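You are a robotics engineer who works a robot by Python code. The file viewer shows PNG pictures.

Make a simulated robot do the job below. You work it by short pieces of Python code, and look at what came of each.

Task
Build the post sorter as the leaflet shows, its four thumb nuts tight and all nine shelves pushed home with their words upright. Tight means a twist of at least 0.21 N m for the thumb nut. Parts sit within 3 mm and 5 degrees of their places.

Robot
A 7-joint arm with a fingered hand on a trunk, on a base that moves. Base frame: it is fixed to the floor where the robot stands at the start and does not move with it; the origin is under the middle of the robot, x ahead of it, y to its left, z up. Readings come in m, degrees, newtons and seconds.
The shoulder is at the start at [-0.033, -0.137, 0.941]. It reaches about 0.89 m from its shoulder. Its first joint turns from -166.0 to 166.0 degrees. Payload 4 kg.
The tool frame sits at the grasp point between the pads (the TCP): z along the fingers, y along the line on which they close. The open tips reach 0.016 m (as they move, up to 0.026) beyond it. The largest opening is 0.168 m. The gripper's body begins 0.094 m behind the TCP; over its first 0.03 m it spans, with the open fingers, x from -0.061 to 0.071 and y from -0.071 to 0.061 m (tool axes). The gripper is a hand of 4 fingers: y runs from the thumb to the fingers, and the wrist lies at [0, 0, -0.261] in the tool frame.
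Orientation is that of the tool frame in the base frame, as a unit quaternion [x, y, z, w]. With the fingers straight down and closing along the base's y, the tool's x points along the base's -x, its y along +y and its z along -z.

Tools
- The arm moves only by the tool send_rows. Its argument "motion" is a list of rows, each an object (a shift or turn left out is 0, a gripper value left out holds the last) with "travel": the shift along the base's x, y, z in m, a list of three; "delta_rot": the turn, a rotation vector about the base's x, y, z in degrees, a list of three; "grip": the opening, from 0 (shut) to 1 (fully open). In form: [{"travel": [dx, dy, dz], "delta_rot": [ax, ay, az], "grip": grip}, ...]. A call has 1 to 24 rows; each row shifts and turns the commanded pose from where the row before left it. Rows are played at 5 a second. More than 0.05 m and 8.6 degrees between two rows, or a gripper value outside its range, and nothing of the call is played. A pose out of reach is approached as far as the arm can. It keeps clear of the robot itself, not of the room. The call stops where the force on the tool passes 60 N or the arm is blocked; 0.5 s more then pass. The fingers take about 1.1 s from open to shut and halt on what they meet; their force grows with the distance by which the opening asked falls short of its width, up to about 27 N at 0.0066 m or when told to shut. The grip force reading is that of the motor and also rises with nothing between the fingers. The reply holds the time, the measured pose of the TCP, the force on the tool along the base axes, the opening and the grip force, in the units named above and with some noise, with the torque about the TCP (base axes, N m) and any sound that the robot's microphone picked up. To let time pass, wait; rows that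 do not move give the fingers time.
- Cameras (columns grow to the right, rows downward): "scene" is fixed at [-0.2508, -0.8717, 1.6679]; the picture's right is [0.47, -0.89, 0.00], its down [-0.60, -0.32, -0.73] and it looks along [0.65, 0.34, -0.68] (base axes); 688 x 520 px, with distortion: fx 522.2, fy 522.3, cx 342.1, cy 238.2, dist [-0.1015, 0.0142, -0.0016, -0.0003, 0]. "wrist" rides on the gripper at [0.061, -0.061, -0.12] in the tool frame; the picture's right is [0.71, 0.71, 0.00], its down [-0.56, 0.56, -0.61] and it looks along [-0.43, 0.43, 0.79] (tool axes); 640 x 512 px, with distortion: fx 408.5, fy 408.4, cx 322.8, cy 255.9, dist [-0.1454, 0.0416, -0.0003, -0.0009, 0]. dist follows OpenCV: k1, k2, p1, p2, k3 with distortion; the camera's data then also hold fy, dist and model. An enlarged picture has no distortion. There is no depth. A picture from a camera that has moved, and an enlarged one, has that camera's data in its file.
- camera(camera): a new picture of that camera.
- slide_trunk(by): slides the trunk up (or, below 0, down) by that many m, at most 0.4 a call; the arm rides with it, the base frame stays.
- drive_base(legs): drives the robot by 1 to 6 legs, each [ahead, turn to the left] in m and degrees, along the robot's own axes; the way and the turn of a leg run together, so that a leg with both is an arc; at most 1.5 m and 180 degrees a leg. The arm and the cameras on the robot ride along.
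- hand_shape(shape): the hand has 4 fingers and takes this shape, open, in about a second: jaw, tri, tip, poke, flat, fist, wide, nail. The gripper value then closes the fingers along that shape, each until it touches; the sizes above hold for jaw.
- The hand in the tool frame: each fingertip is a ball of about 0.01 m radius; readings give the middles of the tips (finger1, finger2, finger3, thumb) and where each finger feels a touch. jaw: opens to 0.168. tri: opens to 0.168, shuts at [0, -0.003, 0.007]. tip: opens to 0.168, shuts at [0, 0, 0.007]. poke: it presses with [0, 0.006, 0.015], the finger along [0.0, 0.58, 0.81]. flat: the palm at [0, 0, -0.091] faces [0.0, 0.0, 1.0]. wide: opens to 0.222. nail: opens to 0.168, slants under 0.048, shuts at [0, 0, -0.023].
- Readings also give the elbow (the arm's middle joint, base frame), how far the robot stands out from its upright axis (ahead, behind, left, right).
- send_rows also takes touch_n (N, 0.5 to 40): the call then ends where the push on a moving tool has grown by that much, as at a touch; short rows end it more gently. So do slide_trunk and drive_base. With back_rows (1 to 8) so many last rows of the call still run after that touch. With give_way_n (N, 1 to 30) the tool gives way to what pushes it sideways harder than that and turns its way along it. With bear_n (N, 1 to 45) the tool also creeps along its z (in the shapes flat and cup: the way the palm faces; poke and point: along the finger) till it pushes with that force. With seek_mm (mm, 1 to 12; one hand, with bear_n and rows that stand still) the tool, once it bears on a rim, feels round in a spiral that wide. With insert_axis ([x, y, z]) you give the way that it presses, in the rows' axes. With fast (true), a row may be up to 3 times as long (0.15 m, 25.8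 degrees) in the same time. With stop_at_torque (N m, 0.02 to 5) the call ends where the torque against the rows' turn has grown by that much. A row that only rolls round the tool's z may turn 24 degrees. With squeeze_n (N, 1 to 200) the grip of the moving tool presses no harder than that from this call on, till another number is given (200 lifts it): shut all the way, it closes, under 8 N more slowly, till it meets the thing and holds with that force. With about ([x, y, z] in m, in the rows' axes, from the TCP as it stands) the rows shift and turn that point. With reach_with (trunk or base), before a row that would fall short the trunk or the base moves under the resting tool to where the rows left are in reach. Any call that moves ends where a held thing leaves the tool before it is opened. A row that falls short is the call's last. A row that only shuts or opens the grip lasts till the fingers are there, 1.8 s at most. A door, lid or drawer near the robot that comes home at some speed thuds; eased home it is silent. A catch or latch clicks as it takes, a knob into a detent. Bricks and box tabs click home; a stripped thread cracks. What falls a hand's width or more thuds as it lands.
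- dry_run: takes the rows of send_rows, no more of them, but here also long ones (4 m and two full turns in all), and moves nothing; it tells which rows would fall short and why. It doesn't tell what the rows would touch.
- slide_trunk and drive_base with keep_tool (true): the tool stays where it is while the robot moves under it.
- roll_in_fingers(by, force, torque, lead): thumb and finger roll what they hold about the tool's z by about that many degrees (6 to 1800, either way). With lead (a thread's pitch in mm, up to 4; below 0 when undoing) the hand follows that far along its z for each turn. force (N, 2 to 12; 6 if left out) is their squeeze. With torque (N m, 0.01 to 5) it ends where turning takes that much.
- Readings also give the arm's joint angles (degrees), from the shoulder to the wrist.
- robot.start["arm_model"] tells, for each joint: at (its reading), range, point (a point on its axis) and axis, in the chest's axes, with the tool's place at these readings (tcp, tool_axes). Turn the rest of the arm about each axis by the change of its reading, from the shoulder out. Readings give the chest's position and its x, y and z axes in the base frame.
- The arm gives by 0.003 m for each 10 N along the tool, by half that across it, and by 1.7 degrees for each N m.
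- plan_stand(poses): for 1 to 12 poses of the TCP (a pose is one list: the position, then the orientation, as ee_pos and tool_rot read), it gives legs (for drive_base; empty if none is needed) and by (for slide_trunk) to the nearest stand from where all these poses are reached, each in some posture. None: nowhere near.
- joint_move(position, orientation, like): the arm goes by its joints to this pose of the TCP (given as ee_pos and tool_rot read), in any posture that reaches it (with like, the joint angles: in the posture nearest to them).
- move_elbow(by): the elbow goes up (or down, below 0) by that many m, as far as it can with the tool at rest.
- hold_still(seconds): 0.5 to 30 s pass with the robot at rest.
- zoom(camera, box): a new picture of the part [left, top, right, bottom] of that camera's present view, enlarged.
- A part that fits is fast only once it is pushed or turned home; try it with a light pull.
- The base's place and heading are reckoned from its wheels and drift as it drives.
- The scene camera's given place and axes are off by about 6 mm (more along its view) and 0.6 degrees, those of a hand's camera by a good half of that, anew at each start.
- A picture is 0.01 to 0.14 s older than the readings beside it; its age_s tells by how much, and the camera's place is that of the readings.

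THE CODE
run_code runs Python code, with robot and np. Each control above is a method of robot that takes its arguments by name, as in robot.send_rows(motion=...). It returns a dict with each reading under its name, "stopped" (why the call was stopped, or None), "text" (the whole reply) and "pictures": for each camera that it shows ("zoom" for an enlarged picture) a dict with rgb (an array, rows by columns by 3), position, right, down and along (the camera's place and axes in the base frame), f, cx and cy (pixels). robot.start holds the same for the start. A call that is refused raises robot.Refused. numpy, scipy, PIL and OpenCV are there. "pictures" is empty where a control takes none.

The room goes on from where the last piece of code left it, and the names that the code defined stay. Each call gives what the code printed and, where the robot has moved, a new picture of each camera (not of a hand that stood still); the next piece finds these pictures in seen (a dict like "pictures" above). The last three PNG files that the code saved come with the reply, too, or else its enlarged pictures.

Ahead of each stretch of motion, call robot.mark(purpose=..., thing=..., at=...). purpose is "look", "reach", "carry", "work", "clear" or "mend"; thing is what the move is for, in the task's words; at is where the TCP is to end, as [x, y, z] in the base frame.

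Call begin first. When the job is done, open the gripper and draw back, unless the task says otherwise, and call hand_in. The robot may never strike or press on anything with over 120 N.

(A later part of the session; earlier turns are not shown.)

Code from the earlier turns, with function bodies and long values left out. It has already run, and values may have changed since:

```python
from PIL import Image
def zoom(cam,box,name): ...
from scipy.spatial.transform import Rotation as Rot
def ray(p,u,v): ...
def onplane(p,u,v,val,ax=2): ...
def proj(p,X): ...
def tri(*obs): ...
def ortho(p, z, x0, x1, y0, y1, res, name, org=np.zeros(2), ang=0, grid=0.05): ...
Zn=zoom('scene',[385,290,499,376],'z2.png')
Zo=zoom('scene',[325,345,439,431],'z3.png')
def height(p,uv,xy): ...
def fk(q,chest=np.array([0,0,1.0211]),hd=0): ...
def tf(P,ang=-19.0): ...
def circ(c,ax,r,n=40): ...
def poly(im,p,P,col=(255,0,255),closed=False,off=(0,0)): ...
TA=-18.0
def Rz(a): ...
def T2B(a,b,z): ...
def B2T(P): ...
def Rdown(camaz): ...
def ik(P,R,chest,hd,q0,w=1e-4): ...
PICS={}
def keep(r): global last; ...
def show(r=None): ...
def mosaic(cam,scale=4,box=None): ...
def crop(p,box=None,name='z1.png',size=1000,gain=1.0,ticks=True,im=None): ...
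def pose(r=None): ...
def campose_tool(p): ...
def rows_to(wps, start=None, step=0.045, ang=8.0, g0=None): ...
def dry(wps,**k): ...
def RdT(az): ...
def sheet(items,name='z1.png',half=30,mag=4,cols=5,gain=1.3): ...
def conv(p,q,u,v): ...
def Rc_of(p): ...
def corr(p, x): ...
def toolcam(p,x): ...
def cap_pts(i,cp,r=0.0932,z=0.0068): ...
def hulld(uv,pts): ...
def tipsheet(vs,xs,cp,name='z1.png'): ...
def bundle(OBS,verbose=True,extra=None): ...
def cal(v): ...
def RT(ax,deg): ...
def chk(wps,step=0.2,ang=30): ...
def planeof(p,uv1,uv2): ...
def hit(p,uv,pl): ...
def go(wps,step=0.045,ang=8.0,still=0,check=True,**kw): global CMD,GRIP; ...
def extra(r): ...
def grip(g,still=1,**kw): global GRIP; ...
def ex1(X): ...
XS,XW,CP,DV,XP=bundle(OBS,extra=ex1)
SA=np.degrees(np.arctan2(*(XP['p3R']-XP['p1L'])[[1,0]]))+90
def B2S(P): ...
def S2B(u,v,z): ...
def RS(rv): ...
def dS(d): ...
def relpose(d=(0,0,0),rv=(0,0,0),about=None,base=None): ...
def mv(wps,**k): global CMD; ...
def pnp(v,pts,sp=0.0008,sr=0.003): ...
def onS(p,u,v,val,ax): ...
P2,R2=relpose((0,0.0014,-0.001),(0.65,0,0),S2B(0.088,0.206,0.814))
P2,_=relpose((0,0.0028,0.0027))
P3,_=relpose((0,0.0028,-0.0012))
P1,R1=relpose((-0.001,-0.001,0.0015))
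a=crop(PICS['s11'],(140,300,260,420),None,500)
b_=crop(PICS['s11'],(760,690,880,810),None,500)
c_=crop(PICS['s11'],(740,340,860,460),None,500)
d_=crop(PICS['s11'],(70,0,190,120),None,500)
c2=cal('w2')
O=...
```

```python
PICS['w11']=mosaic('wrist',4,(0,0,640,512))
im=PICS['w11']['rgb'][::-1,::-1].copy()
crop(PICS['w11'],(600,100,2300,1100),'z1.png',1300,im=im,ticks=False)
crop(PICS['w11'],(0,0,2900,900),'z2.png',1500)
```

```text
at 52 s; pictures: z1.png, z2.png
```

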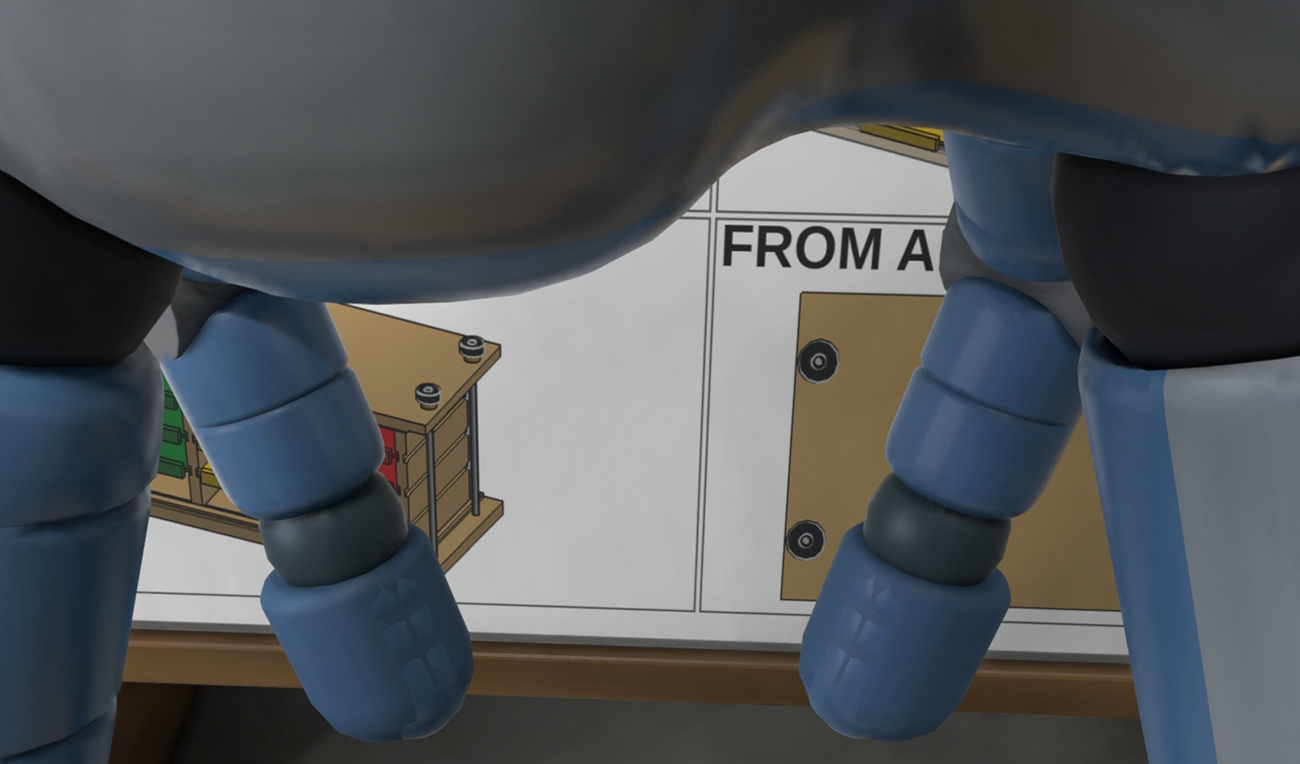

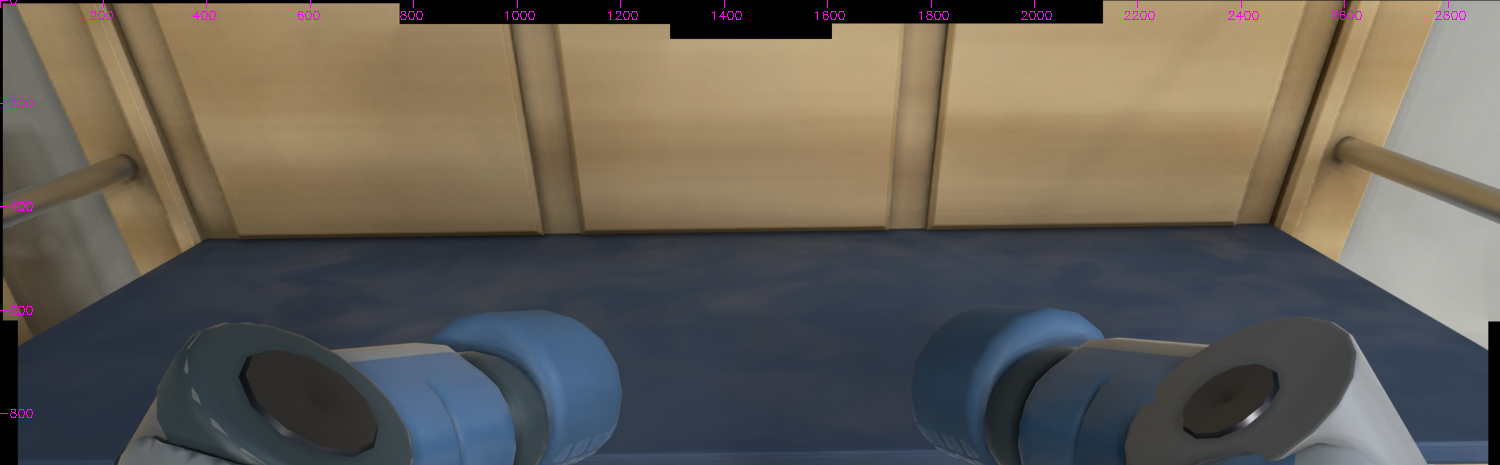

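```python
Rw=RdT(90-0.75)
robot.mark(purpose='reach',thing='first wall',at=T2B(0.454,-0.595,0.982).round(3).tolist())
r=mv([(T2B(0.58,-0.06,1.075),RdT(165),0.35),(T2B(0.48,-0.45,1.075),RdT(105),0.215),(T2B(0.454,-0.58,1.045),Rw,0.215),(T2B(0.454,-0.594,1.012),Rw,0.215,0.02)],still=2)
PICS['w12']=mosaic('wrist',4,(0,0,640,400))
PICS['s12']=mosaic('scene',6,(330,240,470,400))
crop(PICS['w12'],name='z1.png',size=1400,gain=1.2);crop(PICS['s12'],name='z2.png',gain=1.2,size=800)
print(B2T(campose_tool(PICS['w12'])[0]))
```

```text
t 56.3 stop None T [ 0.4547 -0.5946  1.0155] F [0.2, 0.1, -1.0] M [0.01, 0.0, 0.04] w 0.0355 gf 0.1 q [27.2, 33.6, -3.4, 117.9, -0.2, 65.3, -14.3] chest z 1.0971
   ['mean force: [0.14, -0.69, -0.33]']
   err mm [ 0.7 -0.6  3.5] deg [-0.2  -0.12  0.46] tips [[0.0266, 0.0006, 0.0062], [0.0006, 0.0266, 0.006], [-0.0273, -0.0002, 0.0067], [0.0002, -0.0273, 0.0066]]
[ 0.4569 -0.5931  1.0146]
at 56 s; pictures: scene, wrist, z1.png, z2.png
```

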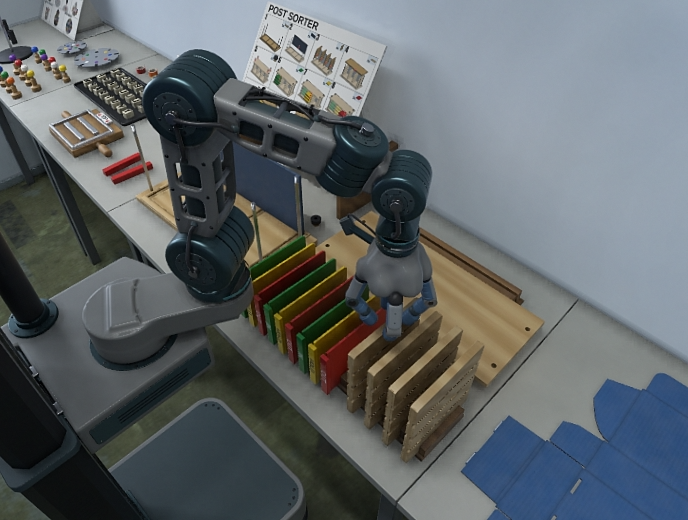

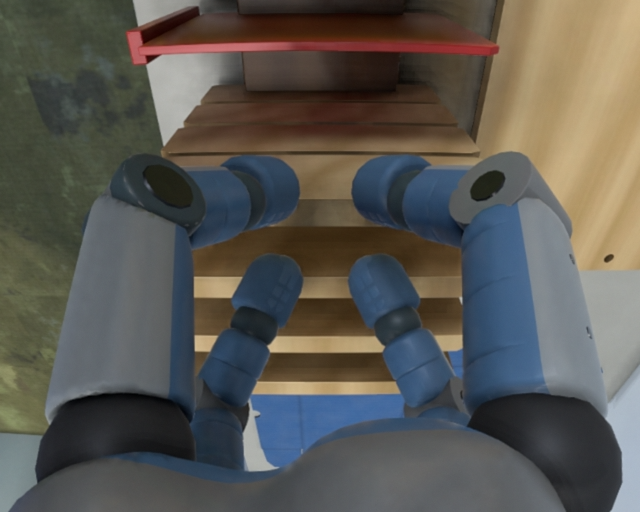

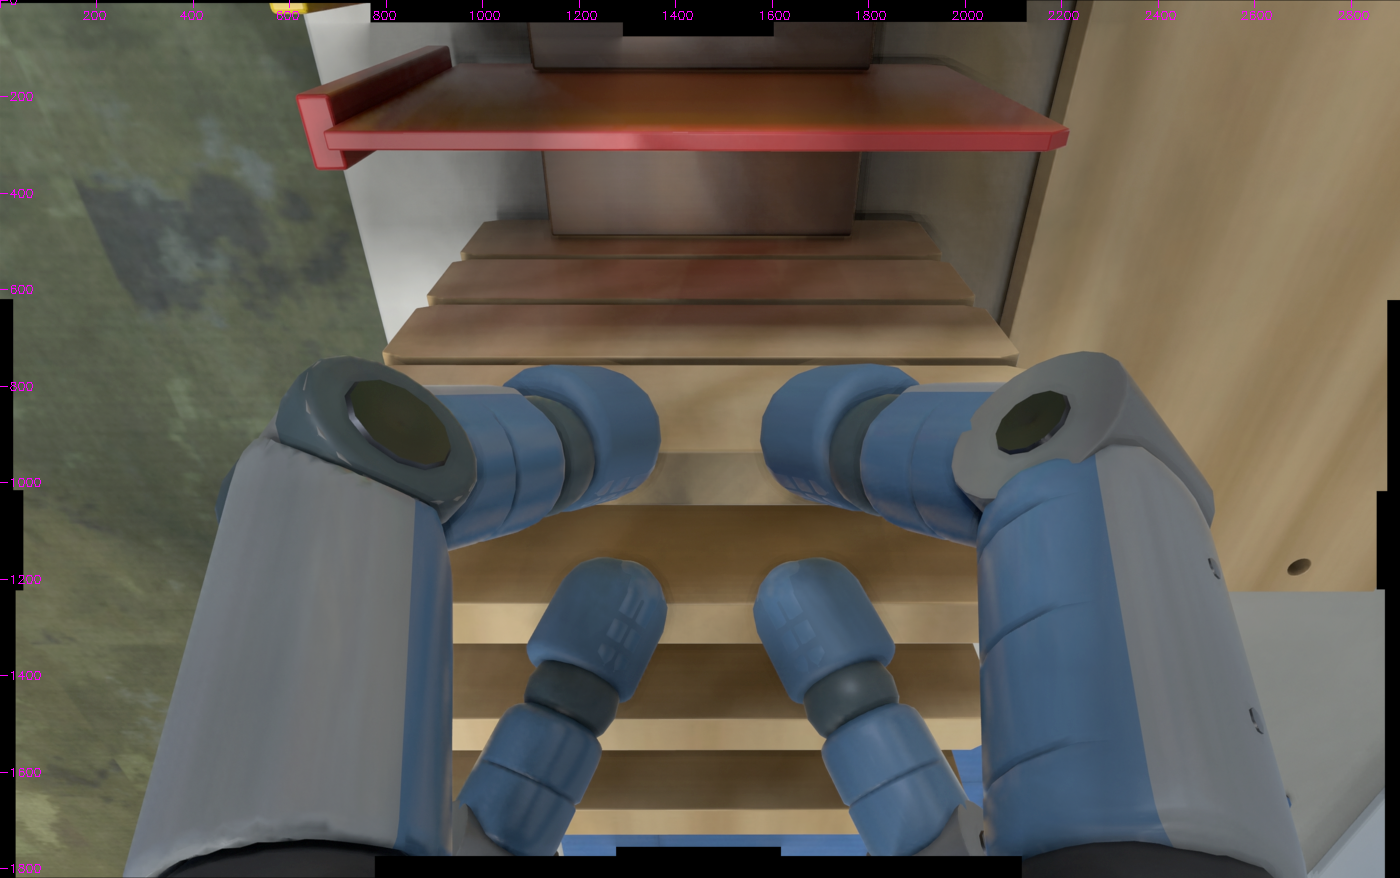

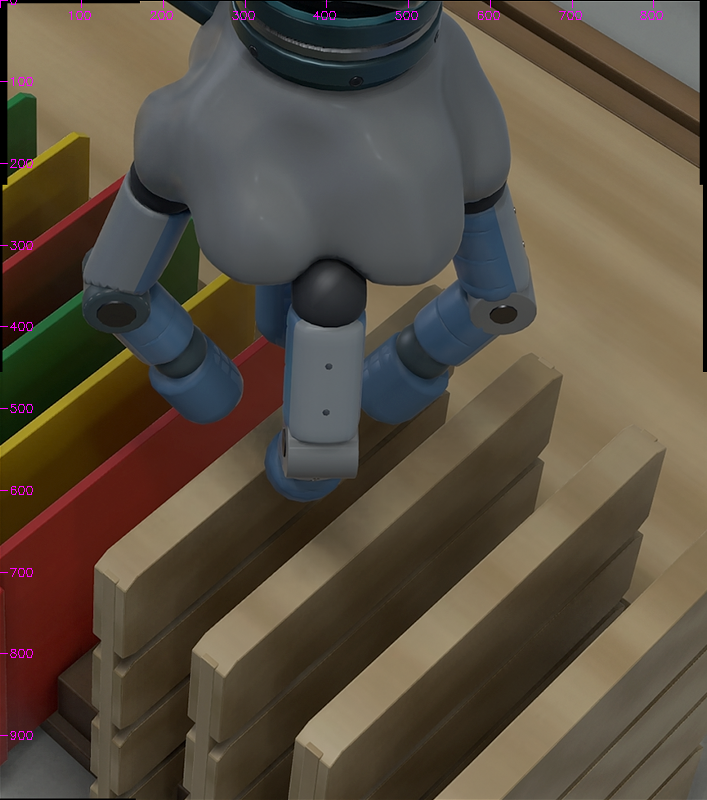

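```python
k=PICS['w12']['rgb'].shape[1]/1400;c=cal('w12')
for z in (0.982,0.984,0.986):
    print(z,[B2T(onplane(c,710*k,v*k,z))[1].round(4) for v in (453,505,603,643,718,750,808,834)])
print([B2T(onplane(c,u*k,v*k,z)) for u,v,z in((384,356,0.938),(1018,356,0.938),(484,221,0.808),(920,221,0.808))])
print('shelf',[B2T(onplane(c,u*k,v*k,z)) for u,v,z in((326,132,0.931),(330,149,0.931),(1056,130,0.931),(1052,149,0.931),(1068,128,0.929),(298,96,.926),(317,169,.926),(330,96,.926),(346,169,.926))])
print('top front edge',[B2T(onplane(c,u*k,v*k,0.8452)) for u,v in((1092,0),(1012,340))],B2T(onplane(c,1299*k,567*k,0.8452)))
print(B2T(campose_tool(PICS['w12'])[0]),np.degrees(Rot.from_matrix(campose_tool(PICS['w12'])[1]@Rw.T).as_rotvec()))
```

```text
0.982 [np.float64(-0.5899), np.float64(-0.6034), np.float64(-0.633), np.float64(-0.6469), np.float64(-0.6765), np.float64(-0.6908), np.float64(-0.7199), np.float64(-0.7344)]
0.984 [np.float64(-0.5887), np.float64(-0.6021), np.float64(-0.6312), np.float64(-0.645), np.float64(-0.6742), np.float64(-0.6883), np.float64(-0.7169), np.float64(-0.7313)]
0.986 [np.float64(-0.5875), np.float64(-0.6007), np.float64(-0.6295), np.float64(-0.643), np.float64(-0.6718), np.float64(-0.6857), np.float64(-0.714), np.float64(-0.7281)]
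[array([ 0.3738, -0.5863,  0.938 ]), array([ 0.5372, -0.5877,  0.938 ]), array([ 0.3714, -0.588 ,  0.808 ]), array([ 0.5408, -0.5894,  0.808 ])]
shelf [array([ 0.3715, -0.5361,  0.931 ]), array([ 0.3714, -0.5396,  0.931 ]), array([ 0.5358, -0.5369,  0.931 ]), array([ 0.536 , -0.5408,  0.931 ]), array([ 0.5393, -0.5369,  0.929 ]), array([ 0.3653, -0.5297,  0.926 ]), array([ 0.3649, -0.5447,  0.926 ]), array([ 0.3725, -0.5298,  0.926 ]), array([ 0.3718, -0.5448,  0.926 ])]
top front edge [array([ 0.5718, -0.5176,  0.8452]), array([ 0.5728, -0.6224,  0.8452])] [ 0.7329 -0.7342  0.8452]
[ 0.4569 -0.5931  1.0146] [-0.1764 -0.1525  0.5672]
at 56 s; pictures: none, as the robot has not moved
```

```python
def dT(d): return Rz(TA)@np.array(d,float)
P,R=pose();R1=RT([0,0,1],-0.3)@R
r=mv([(P+dT([-0.001,-0.003,-0.012]),R1,None,0.012),(P+dT([-0.001,-0.003,-0.0316]),R1,None,0.005)],check=False,touch_n=4)
print(B2T(campose_tool(r['pictures']['wrist'])[0]) if r['pictures'] else None)
if not r['stopped']: r=grip(0.0,still=1)
```

```text
t 58.1 stop None T [ 0.4544 -0.5988  0.9823] F [-0.3, 0.3, -0.4] M [0.03, -0.01, -0.01] w 0.0355 gf 0.1 q [27.3, 33.9, 0.0, 121.2, -0.1, 58.6, -14.3] chest z 1.0971
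   err mm [ 0.7 -1.2 -1.6] deg [ 0.06 -0.1  -0.17] tips [[0.0266, 0.0006, 0.0062], [0.0006, 0.0266, 0.006], [-0.0273, -0.0002, 0.0067], [0.0002, -0.0273, 0.0066]]
None
t 59.0 stop None T [ 0.4545 -0.5986  0.9827] F [0.1, 0.7, -0.3] M [0.0, -0.04, -0.01] w 0.0218 gf 24.0 q [27.3, 33.9, -0.1, 121.2, -0.2, 58.7, -14.3] chest z 1.0971
   ['mean force: [0.0, 0.16, 0.31]', 'touch: [[0.0159, 0.0051, 0.0068], [0.0058, 0.0154, 0.0058], [-0.0152, -0.0059, 0.0069], [-0.006, -0.0163, 0.0071]]']
   tips [[0.0205, -0.0003, 0.0068], [0.0002, 0.021, 0.007], [-0.0216, -0.0002, 0.0073], [0.0001, -0.0206, 0.0059]]
at 59 s; pictures: scene, wrist
```

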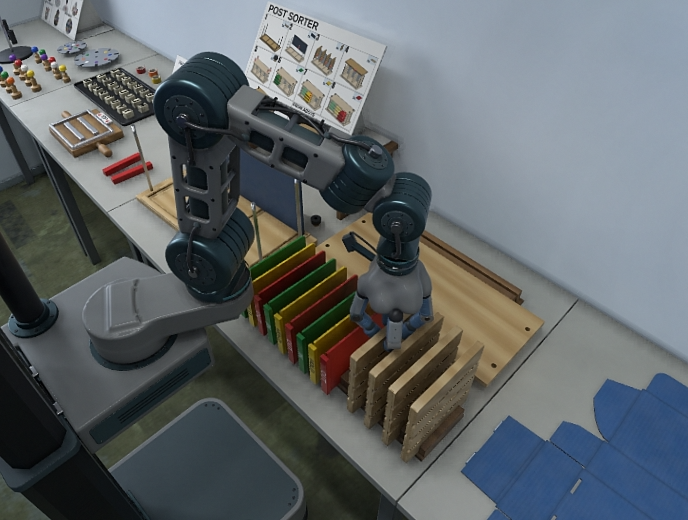

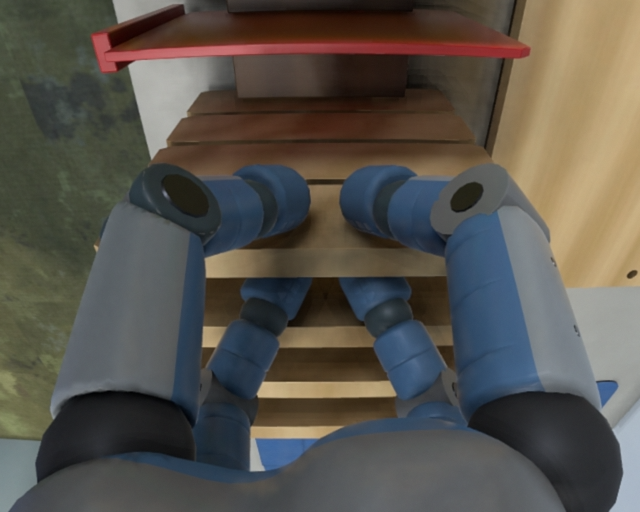

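```python
def RdS(az): return Rdown(az+SA)
robot.mark(purpose='carry',thing='first wall',at=S2B(0,0.2,0.99).round(3).tolist())
P,R=pose()
w=[(P+[0,0,0.04],R,None,0.015),(P+dT([0.005,0.004,0.11]),R,None,0.035),(T2B(0.48,-0.575,1.145),R,None,0.035),(T2B(0.53,-0.38,1.21),RdT(91),None),(S2B(0.0,-0.27,1.215),RdS(90),None),(S2B(-0.005,-0.16,1.215),RdS(90),None),(S2B(-0.02,-0.06,1.19),RdS(90),None),(S2B(-0.02,0.15,1.04),RdS(90),None),(S2B(-0.008,0.192,1.015),RdS(90),None,0.015)]
print(chk(w))
```

```text
True
at 59 s; pictures: scene, wrist
```

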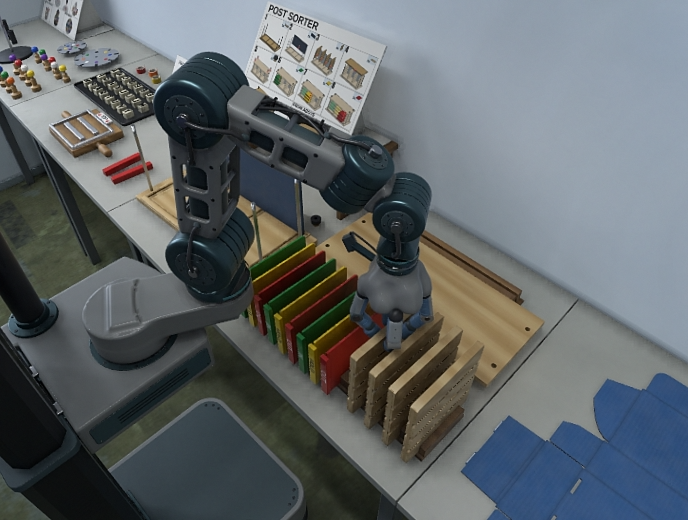

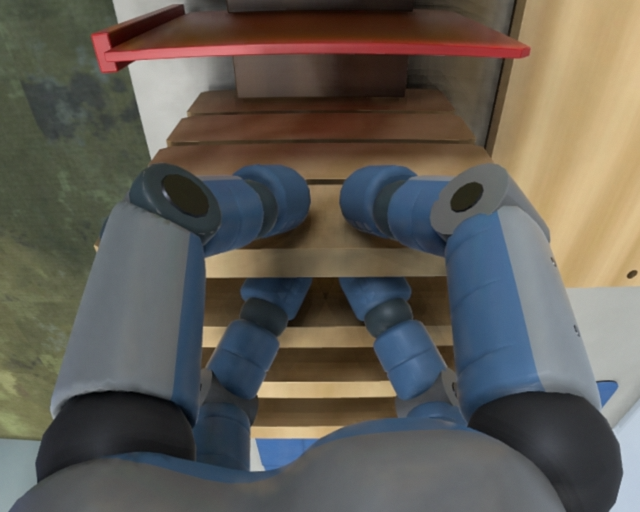

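```python
r=mv(w[:4],check=False)
```

```text
t 63.1 stop None T [ 0.5316 -0.3778  1.207 ] F [0.8, -0.4, -2.2] M [0.04, 0.0, -0.01] w 0.0226 gf 26.9 q [5.7, 20.6, -15.8, 91.1, 1.5, 104.6, 17.6] chest z 1.0973
   ['touch: [[0.0139, 0.0039, 0.0042], [0.0041, 0.013, 0.0049], [-0.014, -0.004, 0.0066], [-0.0037, -0.0146, 0.0067]]']
   err mm [ 1.6  2.2 -3. ] deg [ 0.28 -0.23 -0.34] tips [[0.0183, -0.0001, 0.0048], [0.0, 0.0191, 0.005], [-0.0183, 0.0004, 0.0058], [0.0001, -0.0183, 0.0059]]
at 63 s; pictures: scene, wrist
```

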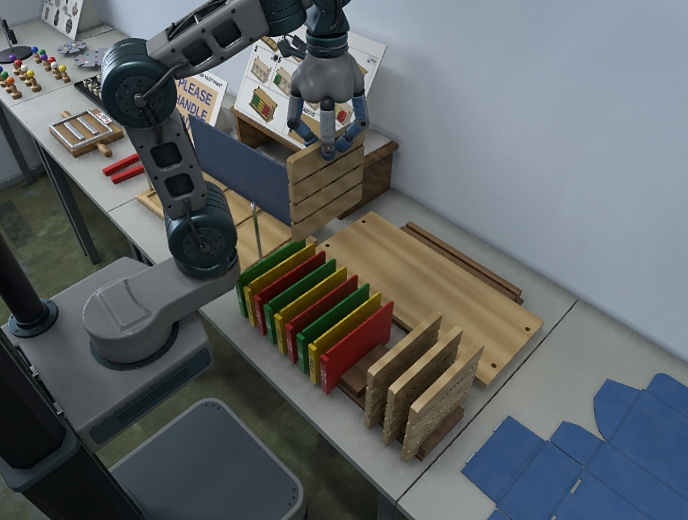

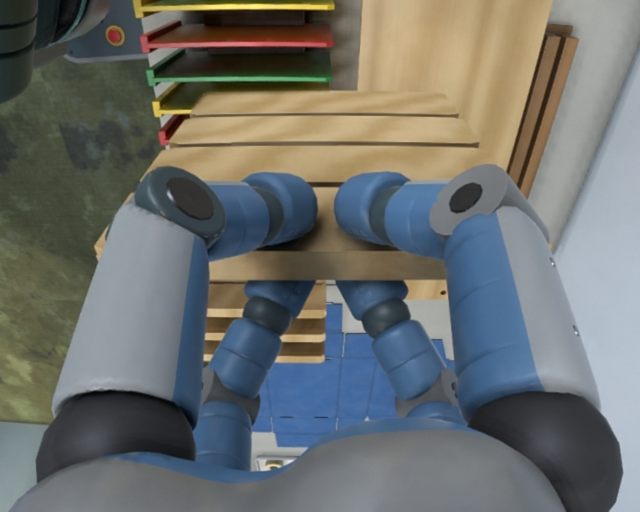

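```python
PICS['w13']=mosaic('wrist',4,(80,0,600,320))
PICS['s13']=mosaic('scene',6,(270,110,384,250))
crop(PICS['w13'],name='z1.png',size=1400,gain=1.1);crop(PICS['s13'],name='z2.png',gain=1.2,size=1000)
print(B2T(campose_tool(PICS['w13'])[0]))
```

```text
[ 0.5322 -0.377   1.207 ]
at 63 s; pictures: z1.png, z2.png
```

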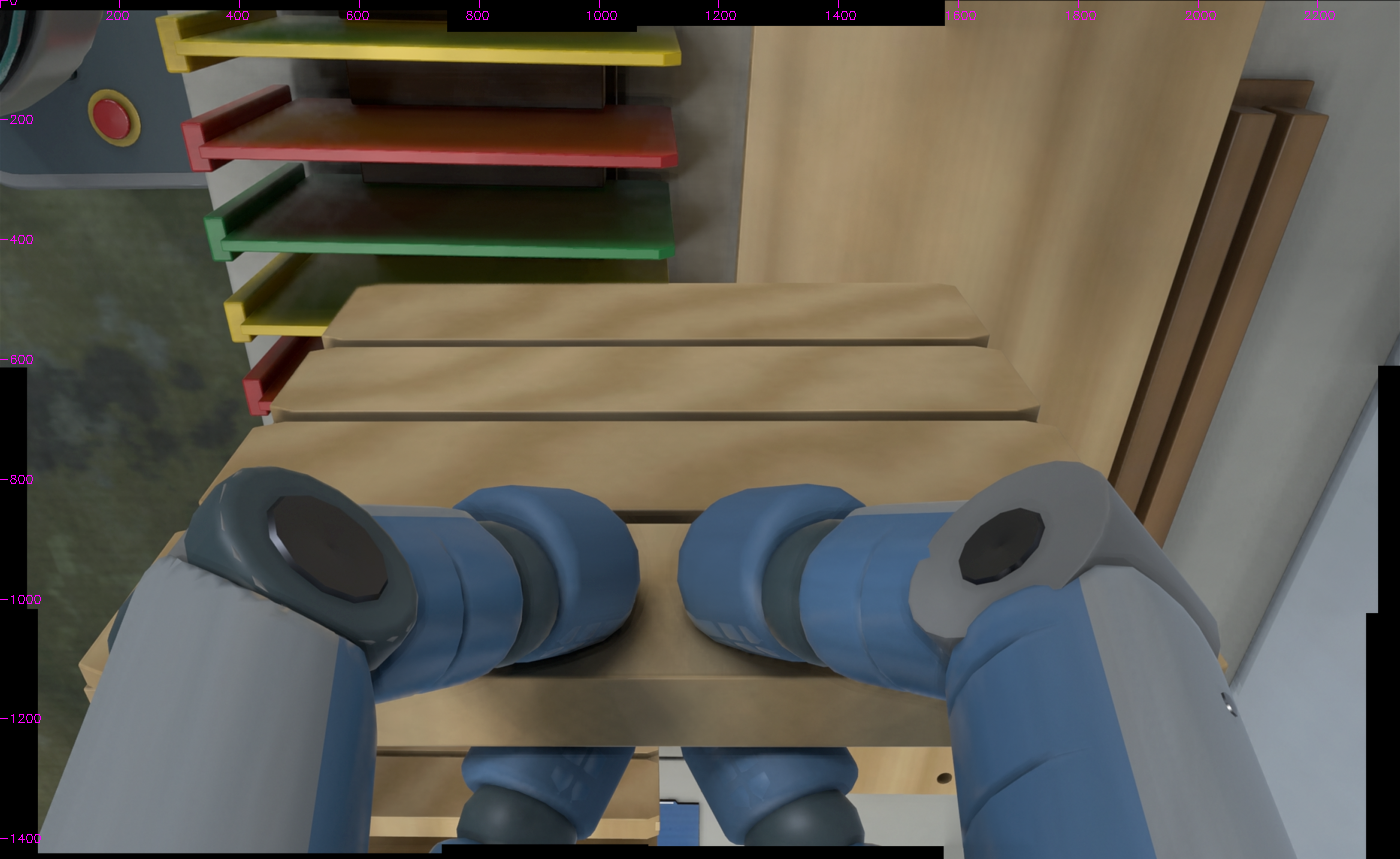

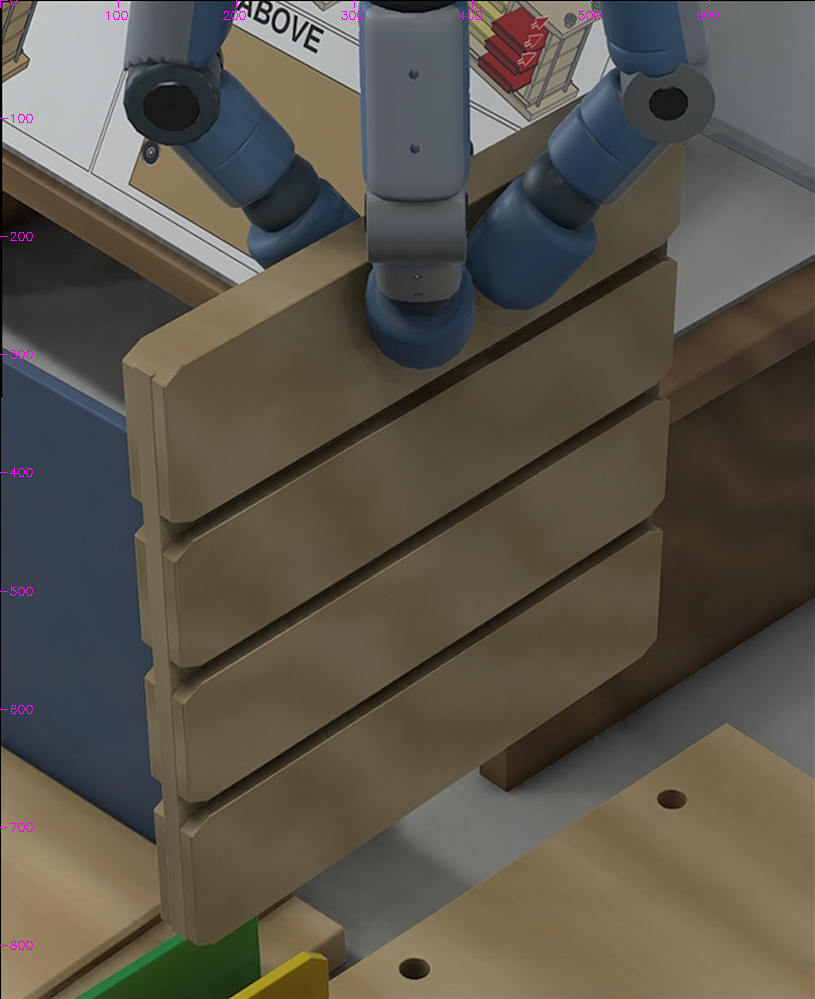

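```python
P13,R13=campose_tool(PICS['w13'])
HF=Rz(45).T  # tool -> 'hand' axes: x toward the camera, y sideways, z along the fingers
def onH(p,u,v,P,R,val,ax):
    o,d=ray(p,u,v);M=Rz(45)@R.T;o=M@(o-P);d=M@d;return o+d*(val-o[ax])/d[ax]
ks=PICS['s13']['rgb'].shape[1]/815;kw=PICS['w13']['rgb'].shape[1]/1400
print('right face')
for u,v in((164,384),(185,365),(172,517),(192,520),(177,560),(192,542),(183,662),(202,665),(187,703),(201,686),(193,795),(212,797),(196,838),(210,820),(201,943),(218,941),(645,654),(657,638),(661,530),(648,521),(664,496),(652,508),(669,399),(677,260),(684,145)):
    print((u,v),onH(cal('s13'),u*ks,v*ks,P13,R13,-0.007,0))
print('left face')
for u,v in((358,286),(380,284),(930,283),(955,286),(323,336),(345,340),(965,338),(989,335),(310,351),(330,348),(988,348),(272,407),(295,412),(1012,411),(1039,407),(253,427),(1050,427),(660,510),(660,523),(660,679),(80,662)):
    print((u,v),onH(cal('w13'),u*kw,v*kw,P13,R13,0.007,0))
print(onH(cal('w13'),660*kw,746*kw,P13,R13,-0.007,0))
```

```text
right face
(164, 384) [-0.007  -0.0851  0.0013]
(185, 365) [-0.007  -0.0788 -0.0006]
(172, 517) [-0.007  -0.0855  0.0371]
(192, 520) [-0.007  -0.0797  0.041 ]
(177, 560) [-0.007  -0.0849  0.0495]
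(192, 542) [-0.007  -0.0802  0.0469]
(183, 662) [-0.007  -0.0852  0.079 ]
(202, 665) [-0.007  -0.0796  0.0831]
(187, 703) [-0.007  -0.0849  0.0915]
(201, 686) [-0.007  -0.0803  0.089 ]
(193, 795) [-0.007 -0.085  0.12 ]
(212, 797) [-0.007  -0.0792  0.1243]
(196, 838) [-0.007  -0.085   0.1338]
(210, 820) [-0.007  -0.0803  0.131 ]
(201, 943) [-0.007  -0.0858  0.1683]
(218, 941) [-0.007  -0.0803  0.1713]
(645, 654) [-0.007   0.0764  0.1696]
(657, 638) [-0.007   0.0811  0.1667]
(661, 530) [-0.007   0.0809  0.13  ]
(648, 521) [-0.007   0.0755  0.1242]
(664, 496) [-0.007   0.0815  0.1192]
(652, 508) [-0.007   0.0769  0.1207]
(669, 399) [-0.007   0.0819  0.0886]
(677, 260) [-0.007   0.0827  0.0469]
(684, 145) [-0.007   0.0834  0.0144]
left face
(358, 286) [ 0.007  -0.0854  0.1781]
(380, 284) [ 0.007  -0.0794  0.18  ]
(930, 283) [0.007  0.0799 0.1788]
(955, 286) [0.007  0.0864 0.1758]
(323, 336) [ 0.007  -0.0843  0.1351]
(345, 340) [ 0.007  -0.0779  0.132 ]
(965, 338) [0.007  0.0781 0.1317]
(989, 335) [0.007  0.0847 0.1339]
(310, 351) [ 0.007  -0.0846  0.1242]
(330, 348) [ 0.007  -0.0802  0.1262]
(988, 348) [0.007  0.0819 0.1244]
(272, 407) [ 0.007  -0.0833  0.0892]
(295, 412) [ 0.007  -0.0776  0.0864]
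(1012, 411) [0.007  0.0764 0.0854]
(1039, 407) [0.007  0.0828 0.0875]
(253, 427) [ 0.007  -0.0841  0.0786]
(1050, 427) [0.007  0.0818 0.0769]
(660, 510) [0.007  0.0005 0.0414]
(660, 523) [0.007  0.0005 0.0366]
(660, 679) [ 0.007   0.0001 -0.0081]
(80, 662) [ 0.007  -0.0828 -0.0036]
[-0.007   0.0001 -0.0063]
at 63 s; pictures: none, as the robot has not moved
```

```python
w=[(S2B(0.0,-0.27,1.215),RdS(90),None),(S2B(-0.005,-0.16,1.215),RdS(90),None),(S2B(-0.022,-0.06,1.185),RdS(90),None),(S2B(-0.022,0.14,1.04),RdS(90),None),(S2B(-0.012,0.185,1.015),RdS(90),None,0.025),(S2B(-0.007,0.197,1.006),RdS(90),None,0.007)]
r=mv(w,still=1)
PICS['w14']=mosaic('wrist',4,(130,0,520,190))
crop(PICS['w14'],name='z1.png',size=1500,gain=1.0)
print(B2S(campose_tool(PICS['w14'])[0]),B2S(pose()[0]))
```

```text
t 68.0 stop None T [0.5081 0.2059 1.0073] F [-0.1, 0.2, -2.7] M [-0.01, 0.02, 0.02] w 0.0226 gf 27.5 q [-57.3, 7.0, 23.8, 84.2, -0.4, 72.1, 93.2] chest z 1.0972
   ['touch: [[0.0145, 0.0042, 0.0053], [0.0043, 0.0144, 0.0049], [-0.0139, -0.0044, 0.0059], [-0.004, -0.0139, 0.0062]]']
   err mm [ 1.  -1.3  1.3] deg [-0.12  0.19  0.46] tips [[0.0183, -0.0001, 0.0048], [0.0, 0.0191, 0.005], [-0.0183, 0.0004, 0.0058], [0.0001, -0.0183, 0.0059]]
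[-0.0075  0.1971  1.0089] [-0.0061  0.1957  1.0073]
at 68 s; pictures: scene, wrist, z1.png
```

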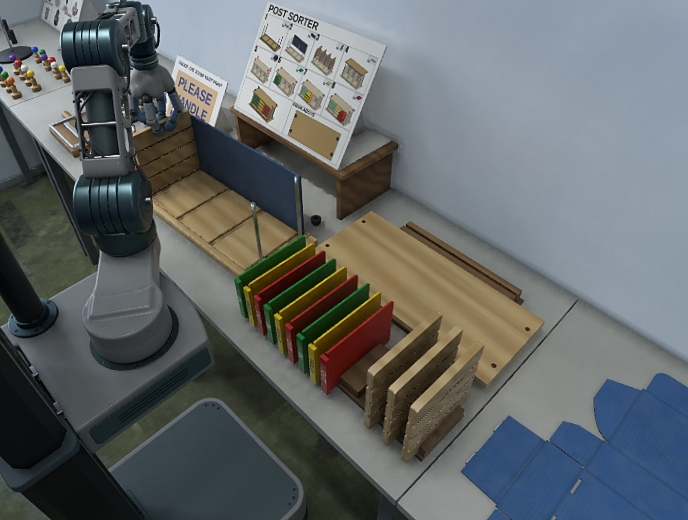

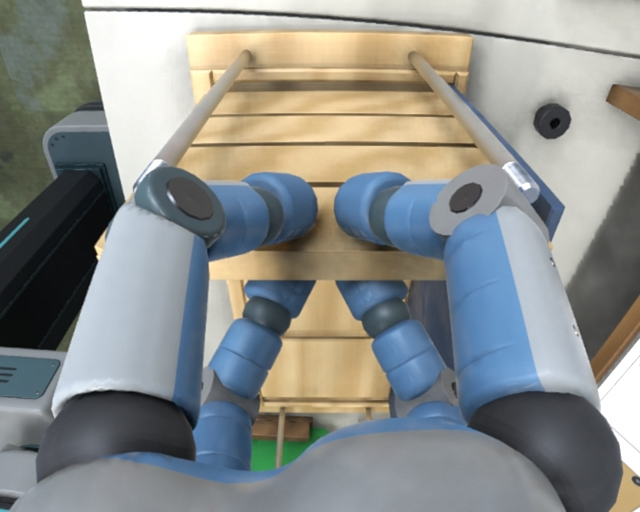

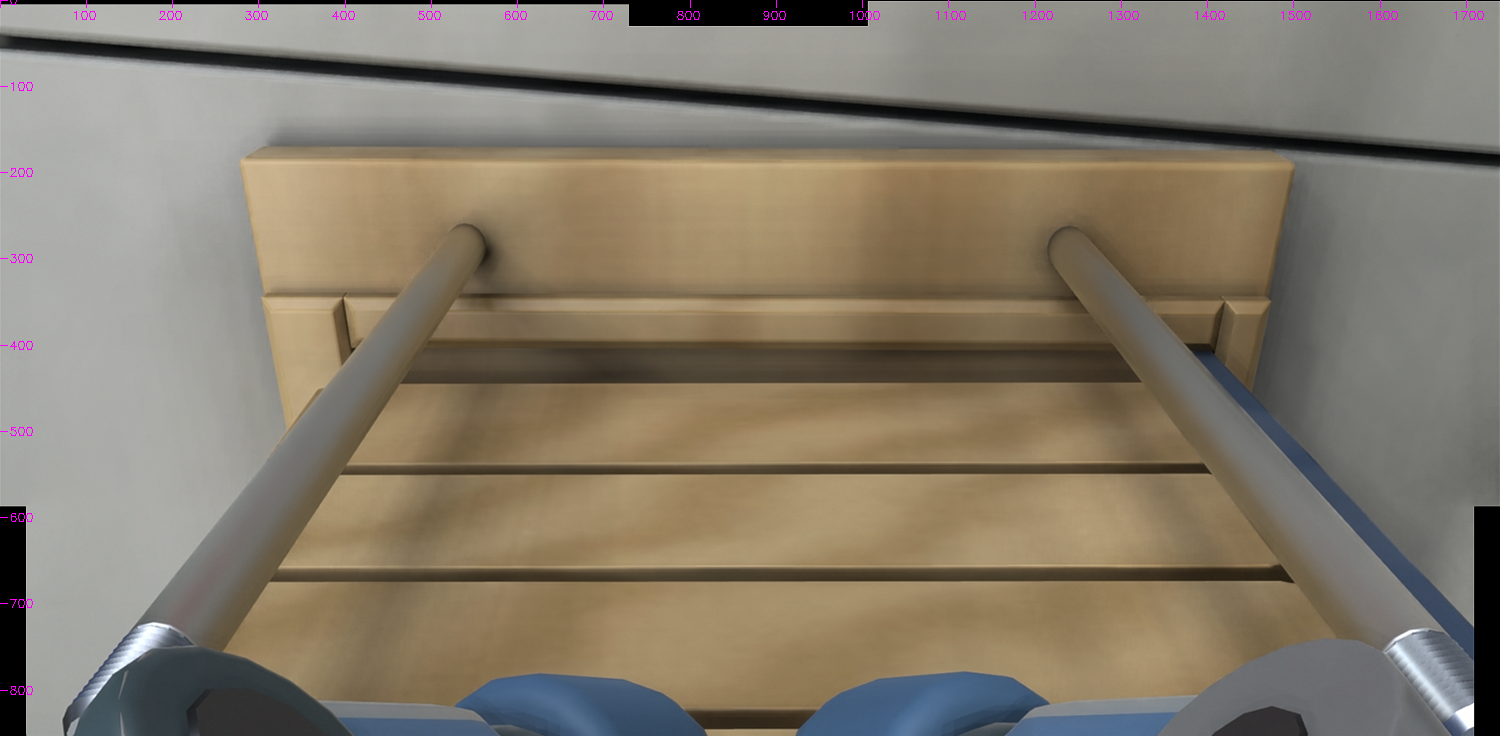

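```python
pnp('w14',[(XP['BL'],(1499,191)),(S2B(0.0596,0.2267,0.814),(1238,287)),(S2B(-0.0596,0.2267,0.814),(541,284))])
c=cal('w14')
for n,u,v,z in (('FL',283,185,.8135),('BL',1499,191,.8135),('rail ch lower',600,403,.8175),('rail ch lower',1300,406,.8175),('rail top',600,395,.82),('rail top',1300,398,.82),('front rail ch',399,341,.8175),('front rail top',386,355,.82),('back rail ch',1418,346,.8175)):print(n,onS(c,u,v,z,2))
P,R=campose_tool(corr(PICS['w14'],DV['w14']));print('tool',B2S(P),np.degrees(Rot.from_matrix(R@RdS(90).T).as_rotvec())@Rz(SA))
zb_=P[2]-0.1755
print([onS(c,u,v,zb_,2) for u,v in((600,444),(1300,443),(370,451))])
crop(PICS['w14'],(280,320,500,560),'z1.png',600);crop(PICS['w14'],(1280,320,1540,560),'z2.png',600)
```

```text
pnp [ 1.9 -1.6  2.7  0.5  0.9  8.6] res [-2.2  4.1  1.6 -5.   1.1  0.3]
FL [-0.1007  0.2416  0.8135]
BL [0.1009 0.2402 0.8135]
rail ch lower [-0.0511  0.2084  0.8175]
rail ch lower [0.0723 0.2075 0.8175]
rail top [-0.0506  0.2104  0.82  ]
rail top [0.0715 0.2095 0.82  ]
front rail ch [-0.0847  0.2186  0.8175]
front rail top [-0.0867  0.217   0.82  ]
back rail ch [0.0912 0.2173 0.8175]
tool [-0.0054  0.1968  1.0058] [ 0.0074 -0.1852  0.0813]
[array([-0.0499,  0.2051,  0.8303]), array([0.07  , 0.2048, 0.8303]), array([-0.0894,  0.2041,  0.8303])]
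at 68 s; pictures: z1.png, z2.png
```

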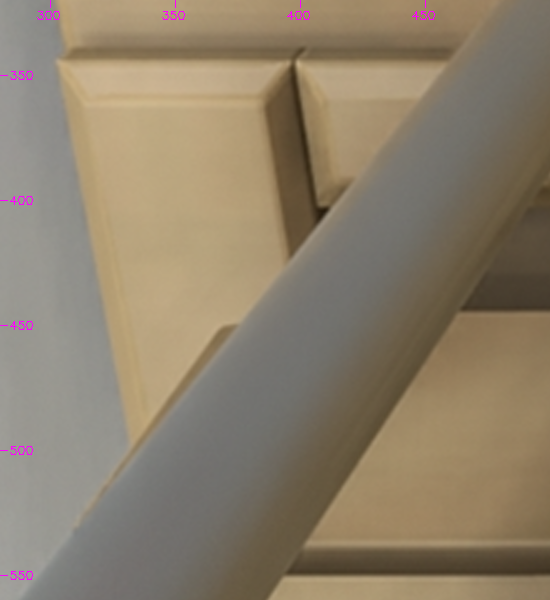

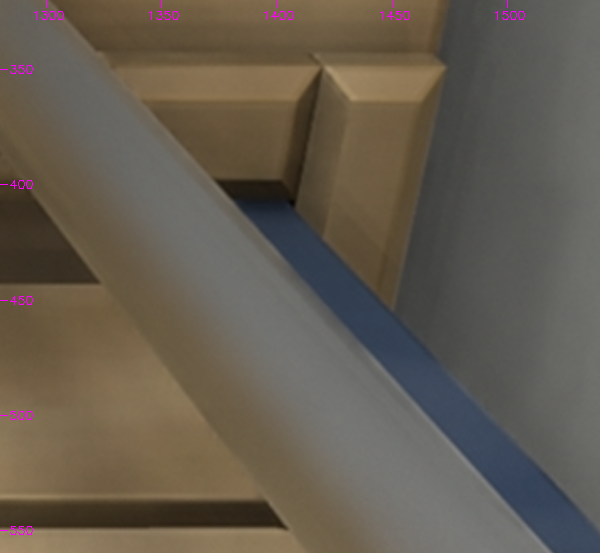

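```python
P1,R1=relpose((0.005,0.0025,-0.006),(0,0.1,-0.28))
r=mv([(P1,R1,None,0.004),(P1+[0,0,-0.018],R1,None,0.003)],touch_n=7,check=False)
PICS['w15']=mosaic('wrist',4,(130,0,520,190))
crop(PICS['w15'],name='z1.png',size=1500,gain=1.0)
print(B2S(campose_tool(PICS['w15'])[0]),B2S(pose()[0]))
```

```text
t 70.6 stop stopped in row 9: the force on the tool changed by as much as was asked; the commanded pose now lies on the row's line, as far along as the tool got T [0.5106 0.2083 0.9863] F [0.4, 0.2, -0.3] M [0.04, -0.01, 0.03] w 0.0227 gf 27.1 q [-57.1, 7.1, 25.7, 85.3, -0.5, 69.1, 93.4] chest z 1.0971
   ['touch: [[0.0137, 0.0039, 0.0049], [0.0043, 0.0138, 0.0054], [-0.0142, -0.0041, 0.0064], [-0.0041, -0.014, 0.0058]]', "stopped in row 9: the force on the tool changed by as much as was asked; the commanded pose now lies on the row's line, as far along as the tool got"]
   err mm [-2.4 -0.4  3. ] deg [ 0.26 -0.07 -0.19] tips [[0.0183, -0.0001, 0.0048], [-0.0001, 0.0179, 0.0047], [-0.0183, 0.0004, 0.0058], [0.0001, -0.0183, 0.0059]]
[-0.001   0.1989  0.9891] [-0.0035  0.1979  0.9863]
at 71 s; pictures: scene, wrist, z1.png
```

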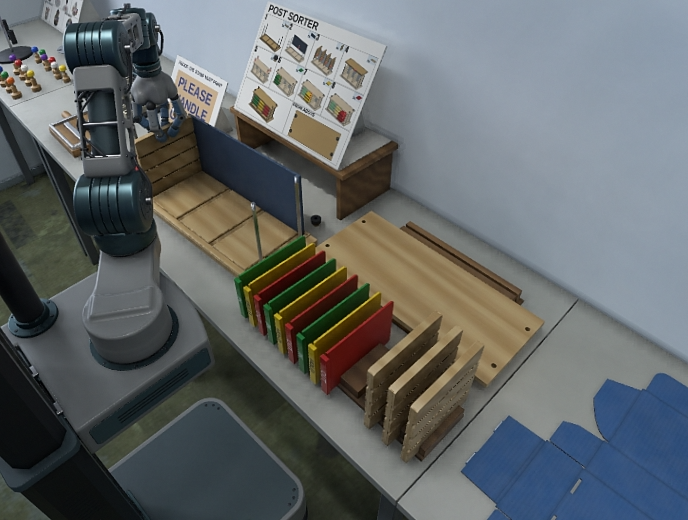

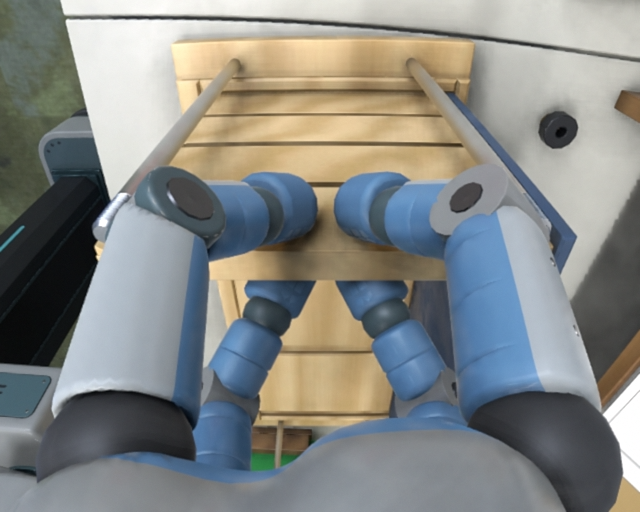

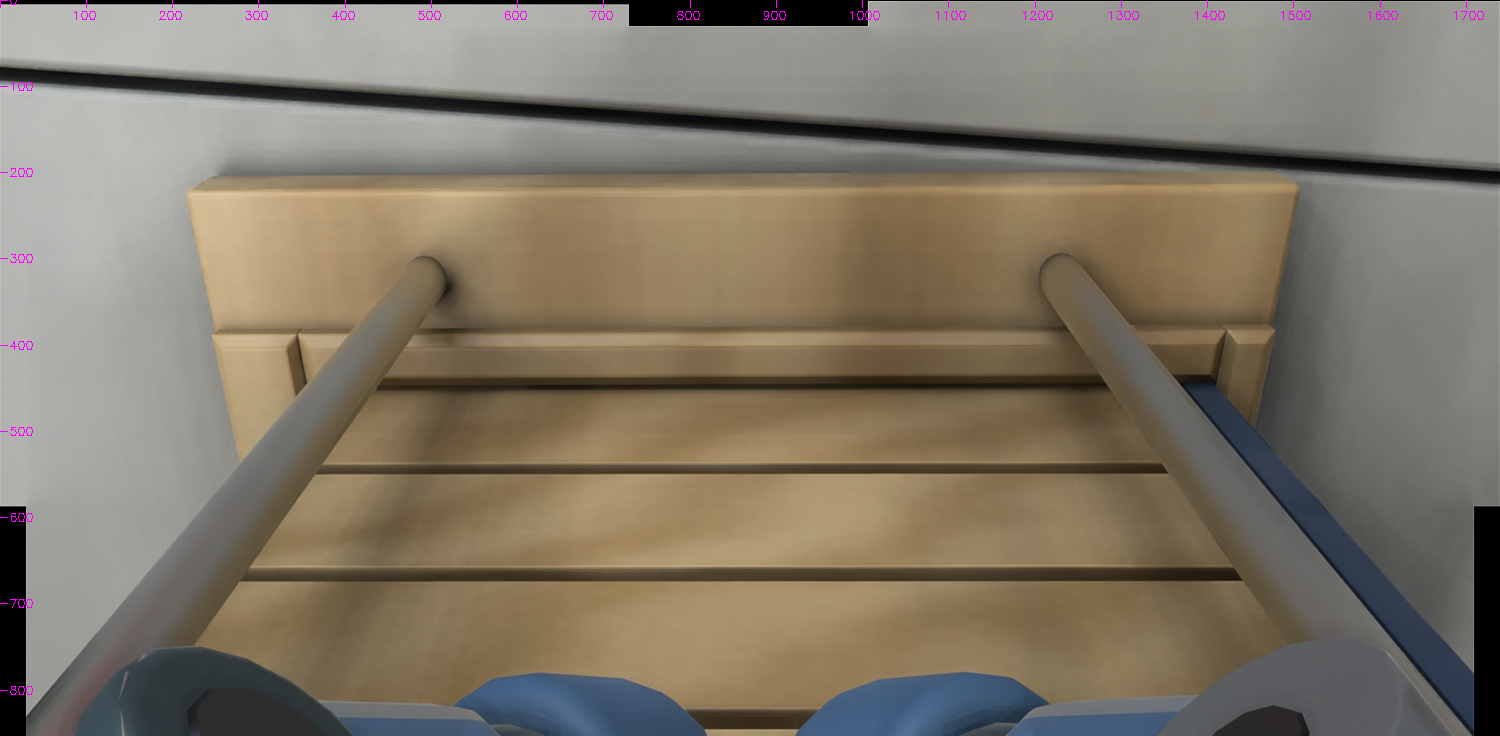

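```python
PICS['s15']=mosaic('scene',6,(125,100,235,215))
cs=cal('s15');im=cs['rgb'].copy()
def wall_lines(v,z0=0.814,H=0.176,side=-1):
    y=v+side*0.007;L=[]
    for z in (0.0,0.0435-0.003,0.0435+0.003,0.0855-0.003,0.0855+0.003,0.1275-0.003,0.1275+0.003,H): L.append([S2B(-0.079,y,z0+z),S2B(0.079,y,z0+z)])
    for u in(-0.0838,0.0838):L.append([S2B(u,y,z0+0.003),S2B(u,y,z0+H-0.003)])
    return L
for L in wall_lines(0.2): poly(im,cs,L)
a=crop(cs,None,None,750,1.4);b_=crop(cs,None,None,750,1.4,im=im);Image.fromarray(np.hstack([a,b_])).save('z1.png')
```

```text
at 71 s; pictures: z1.png
```

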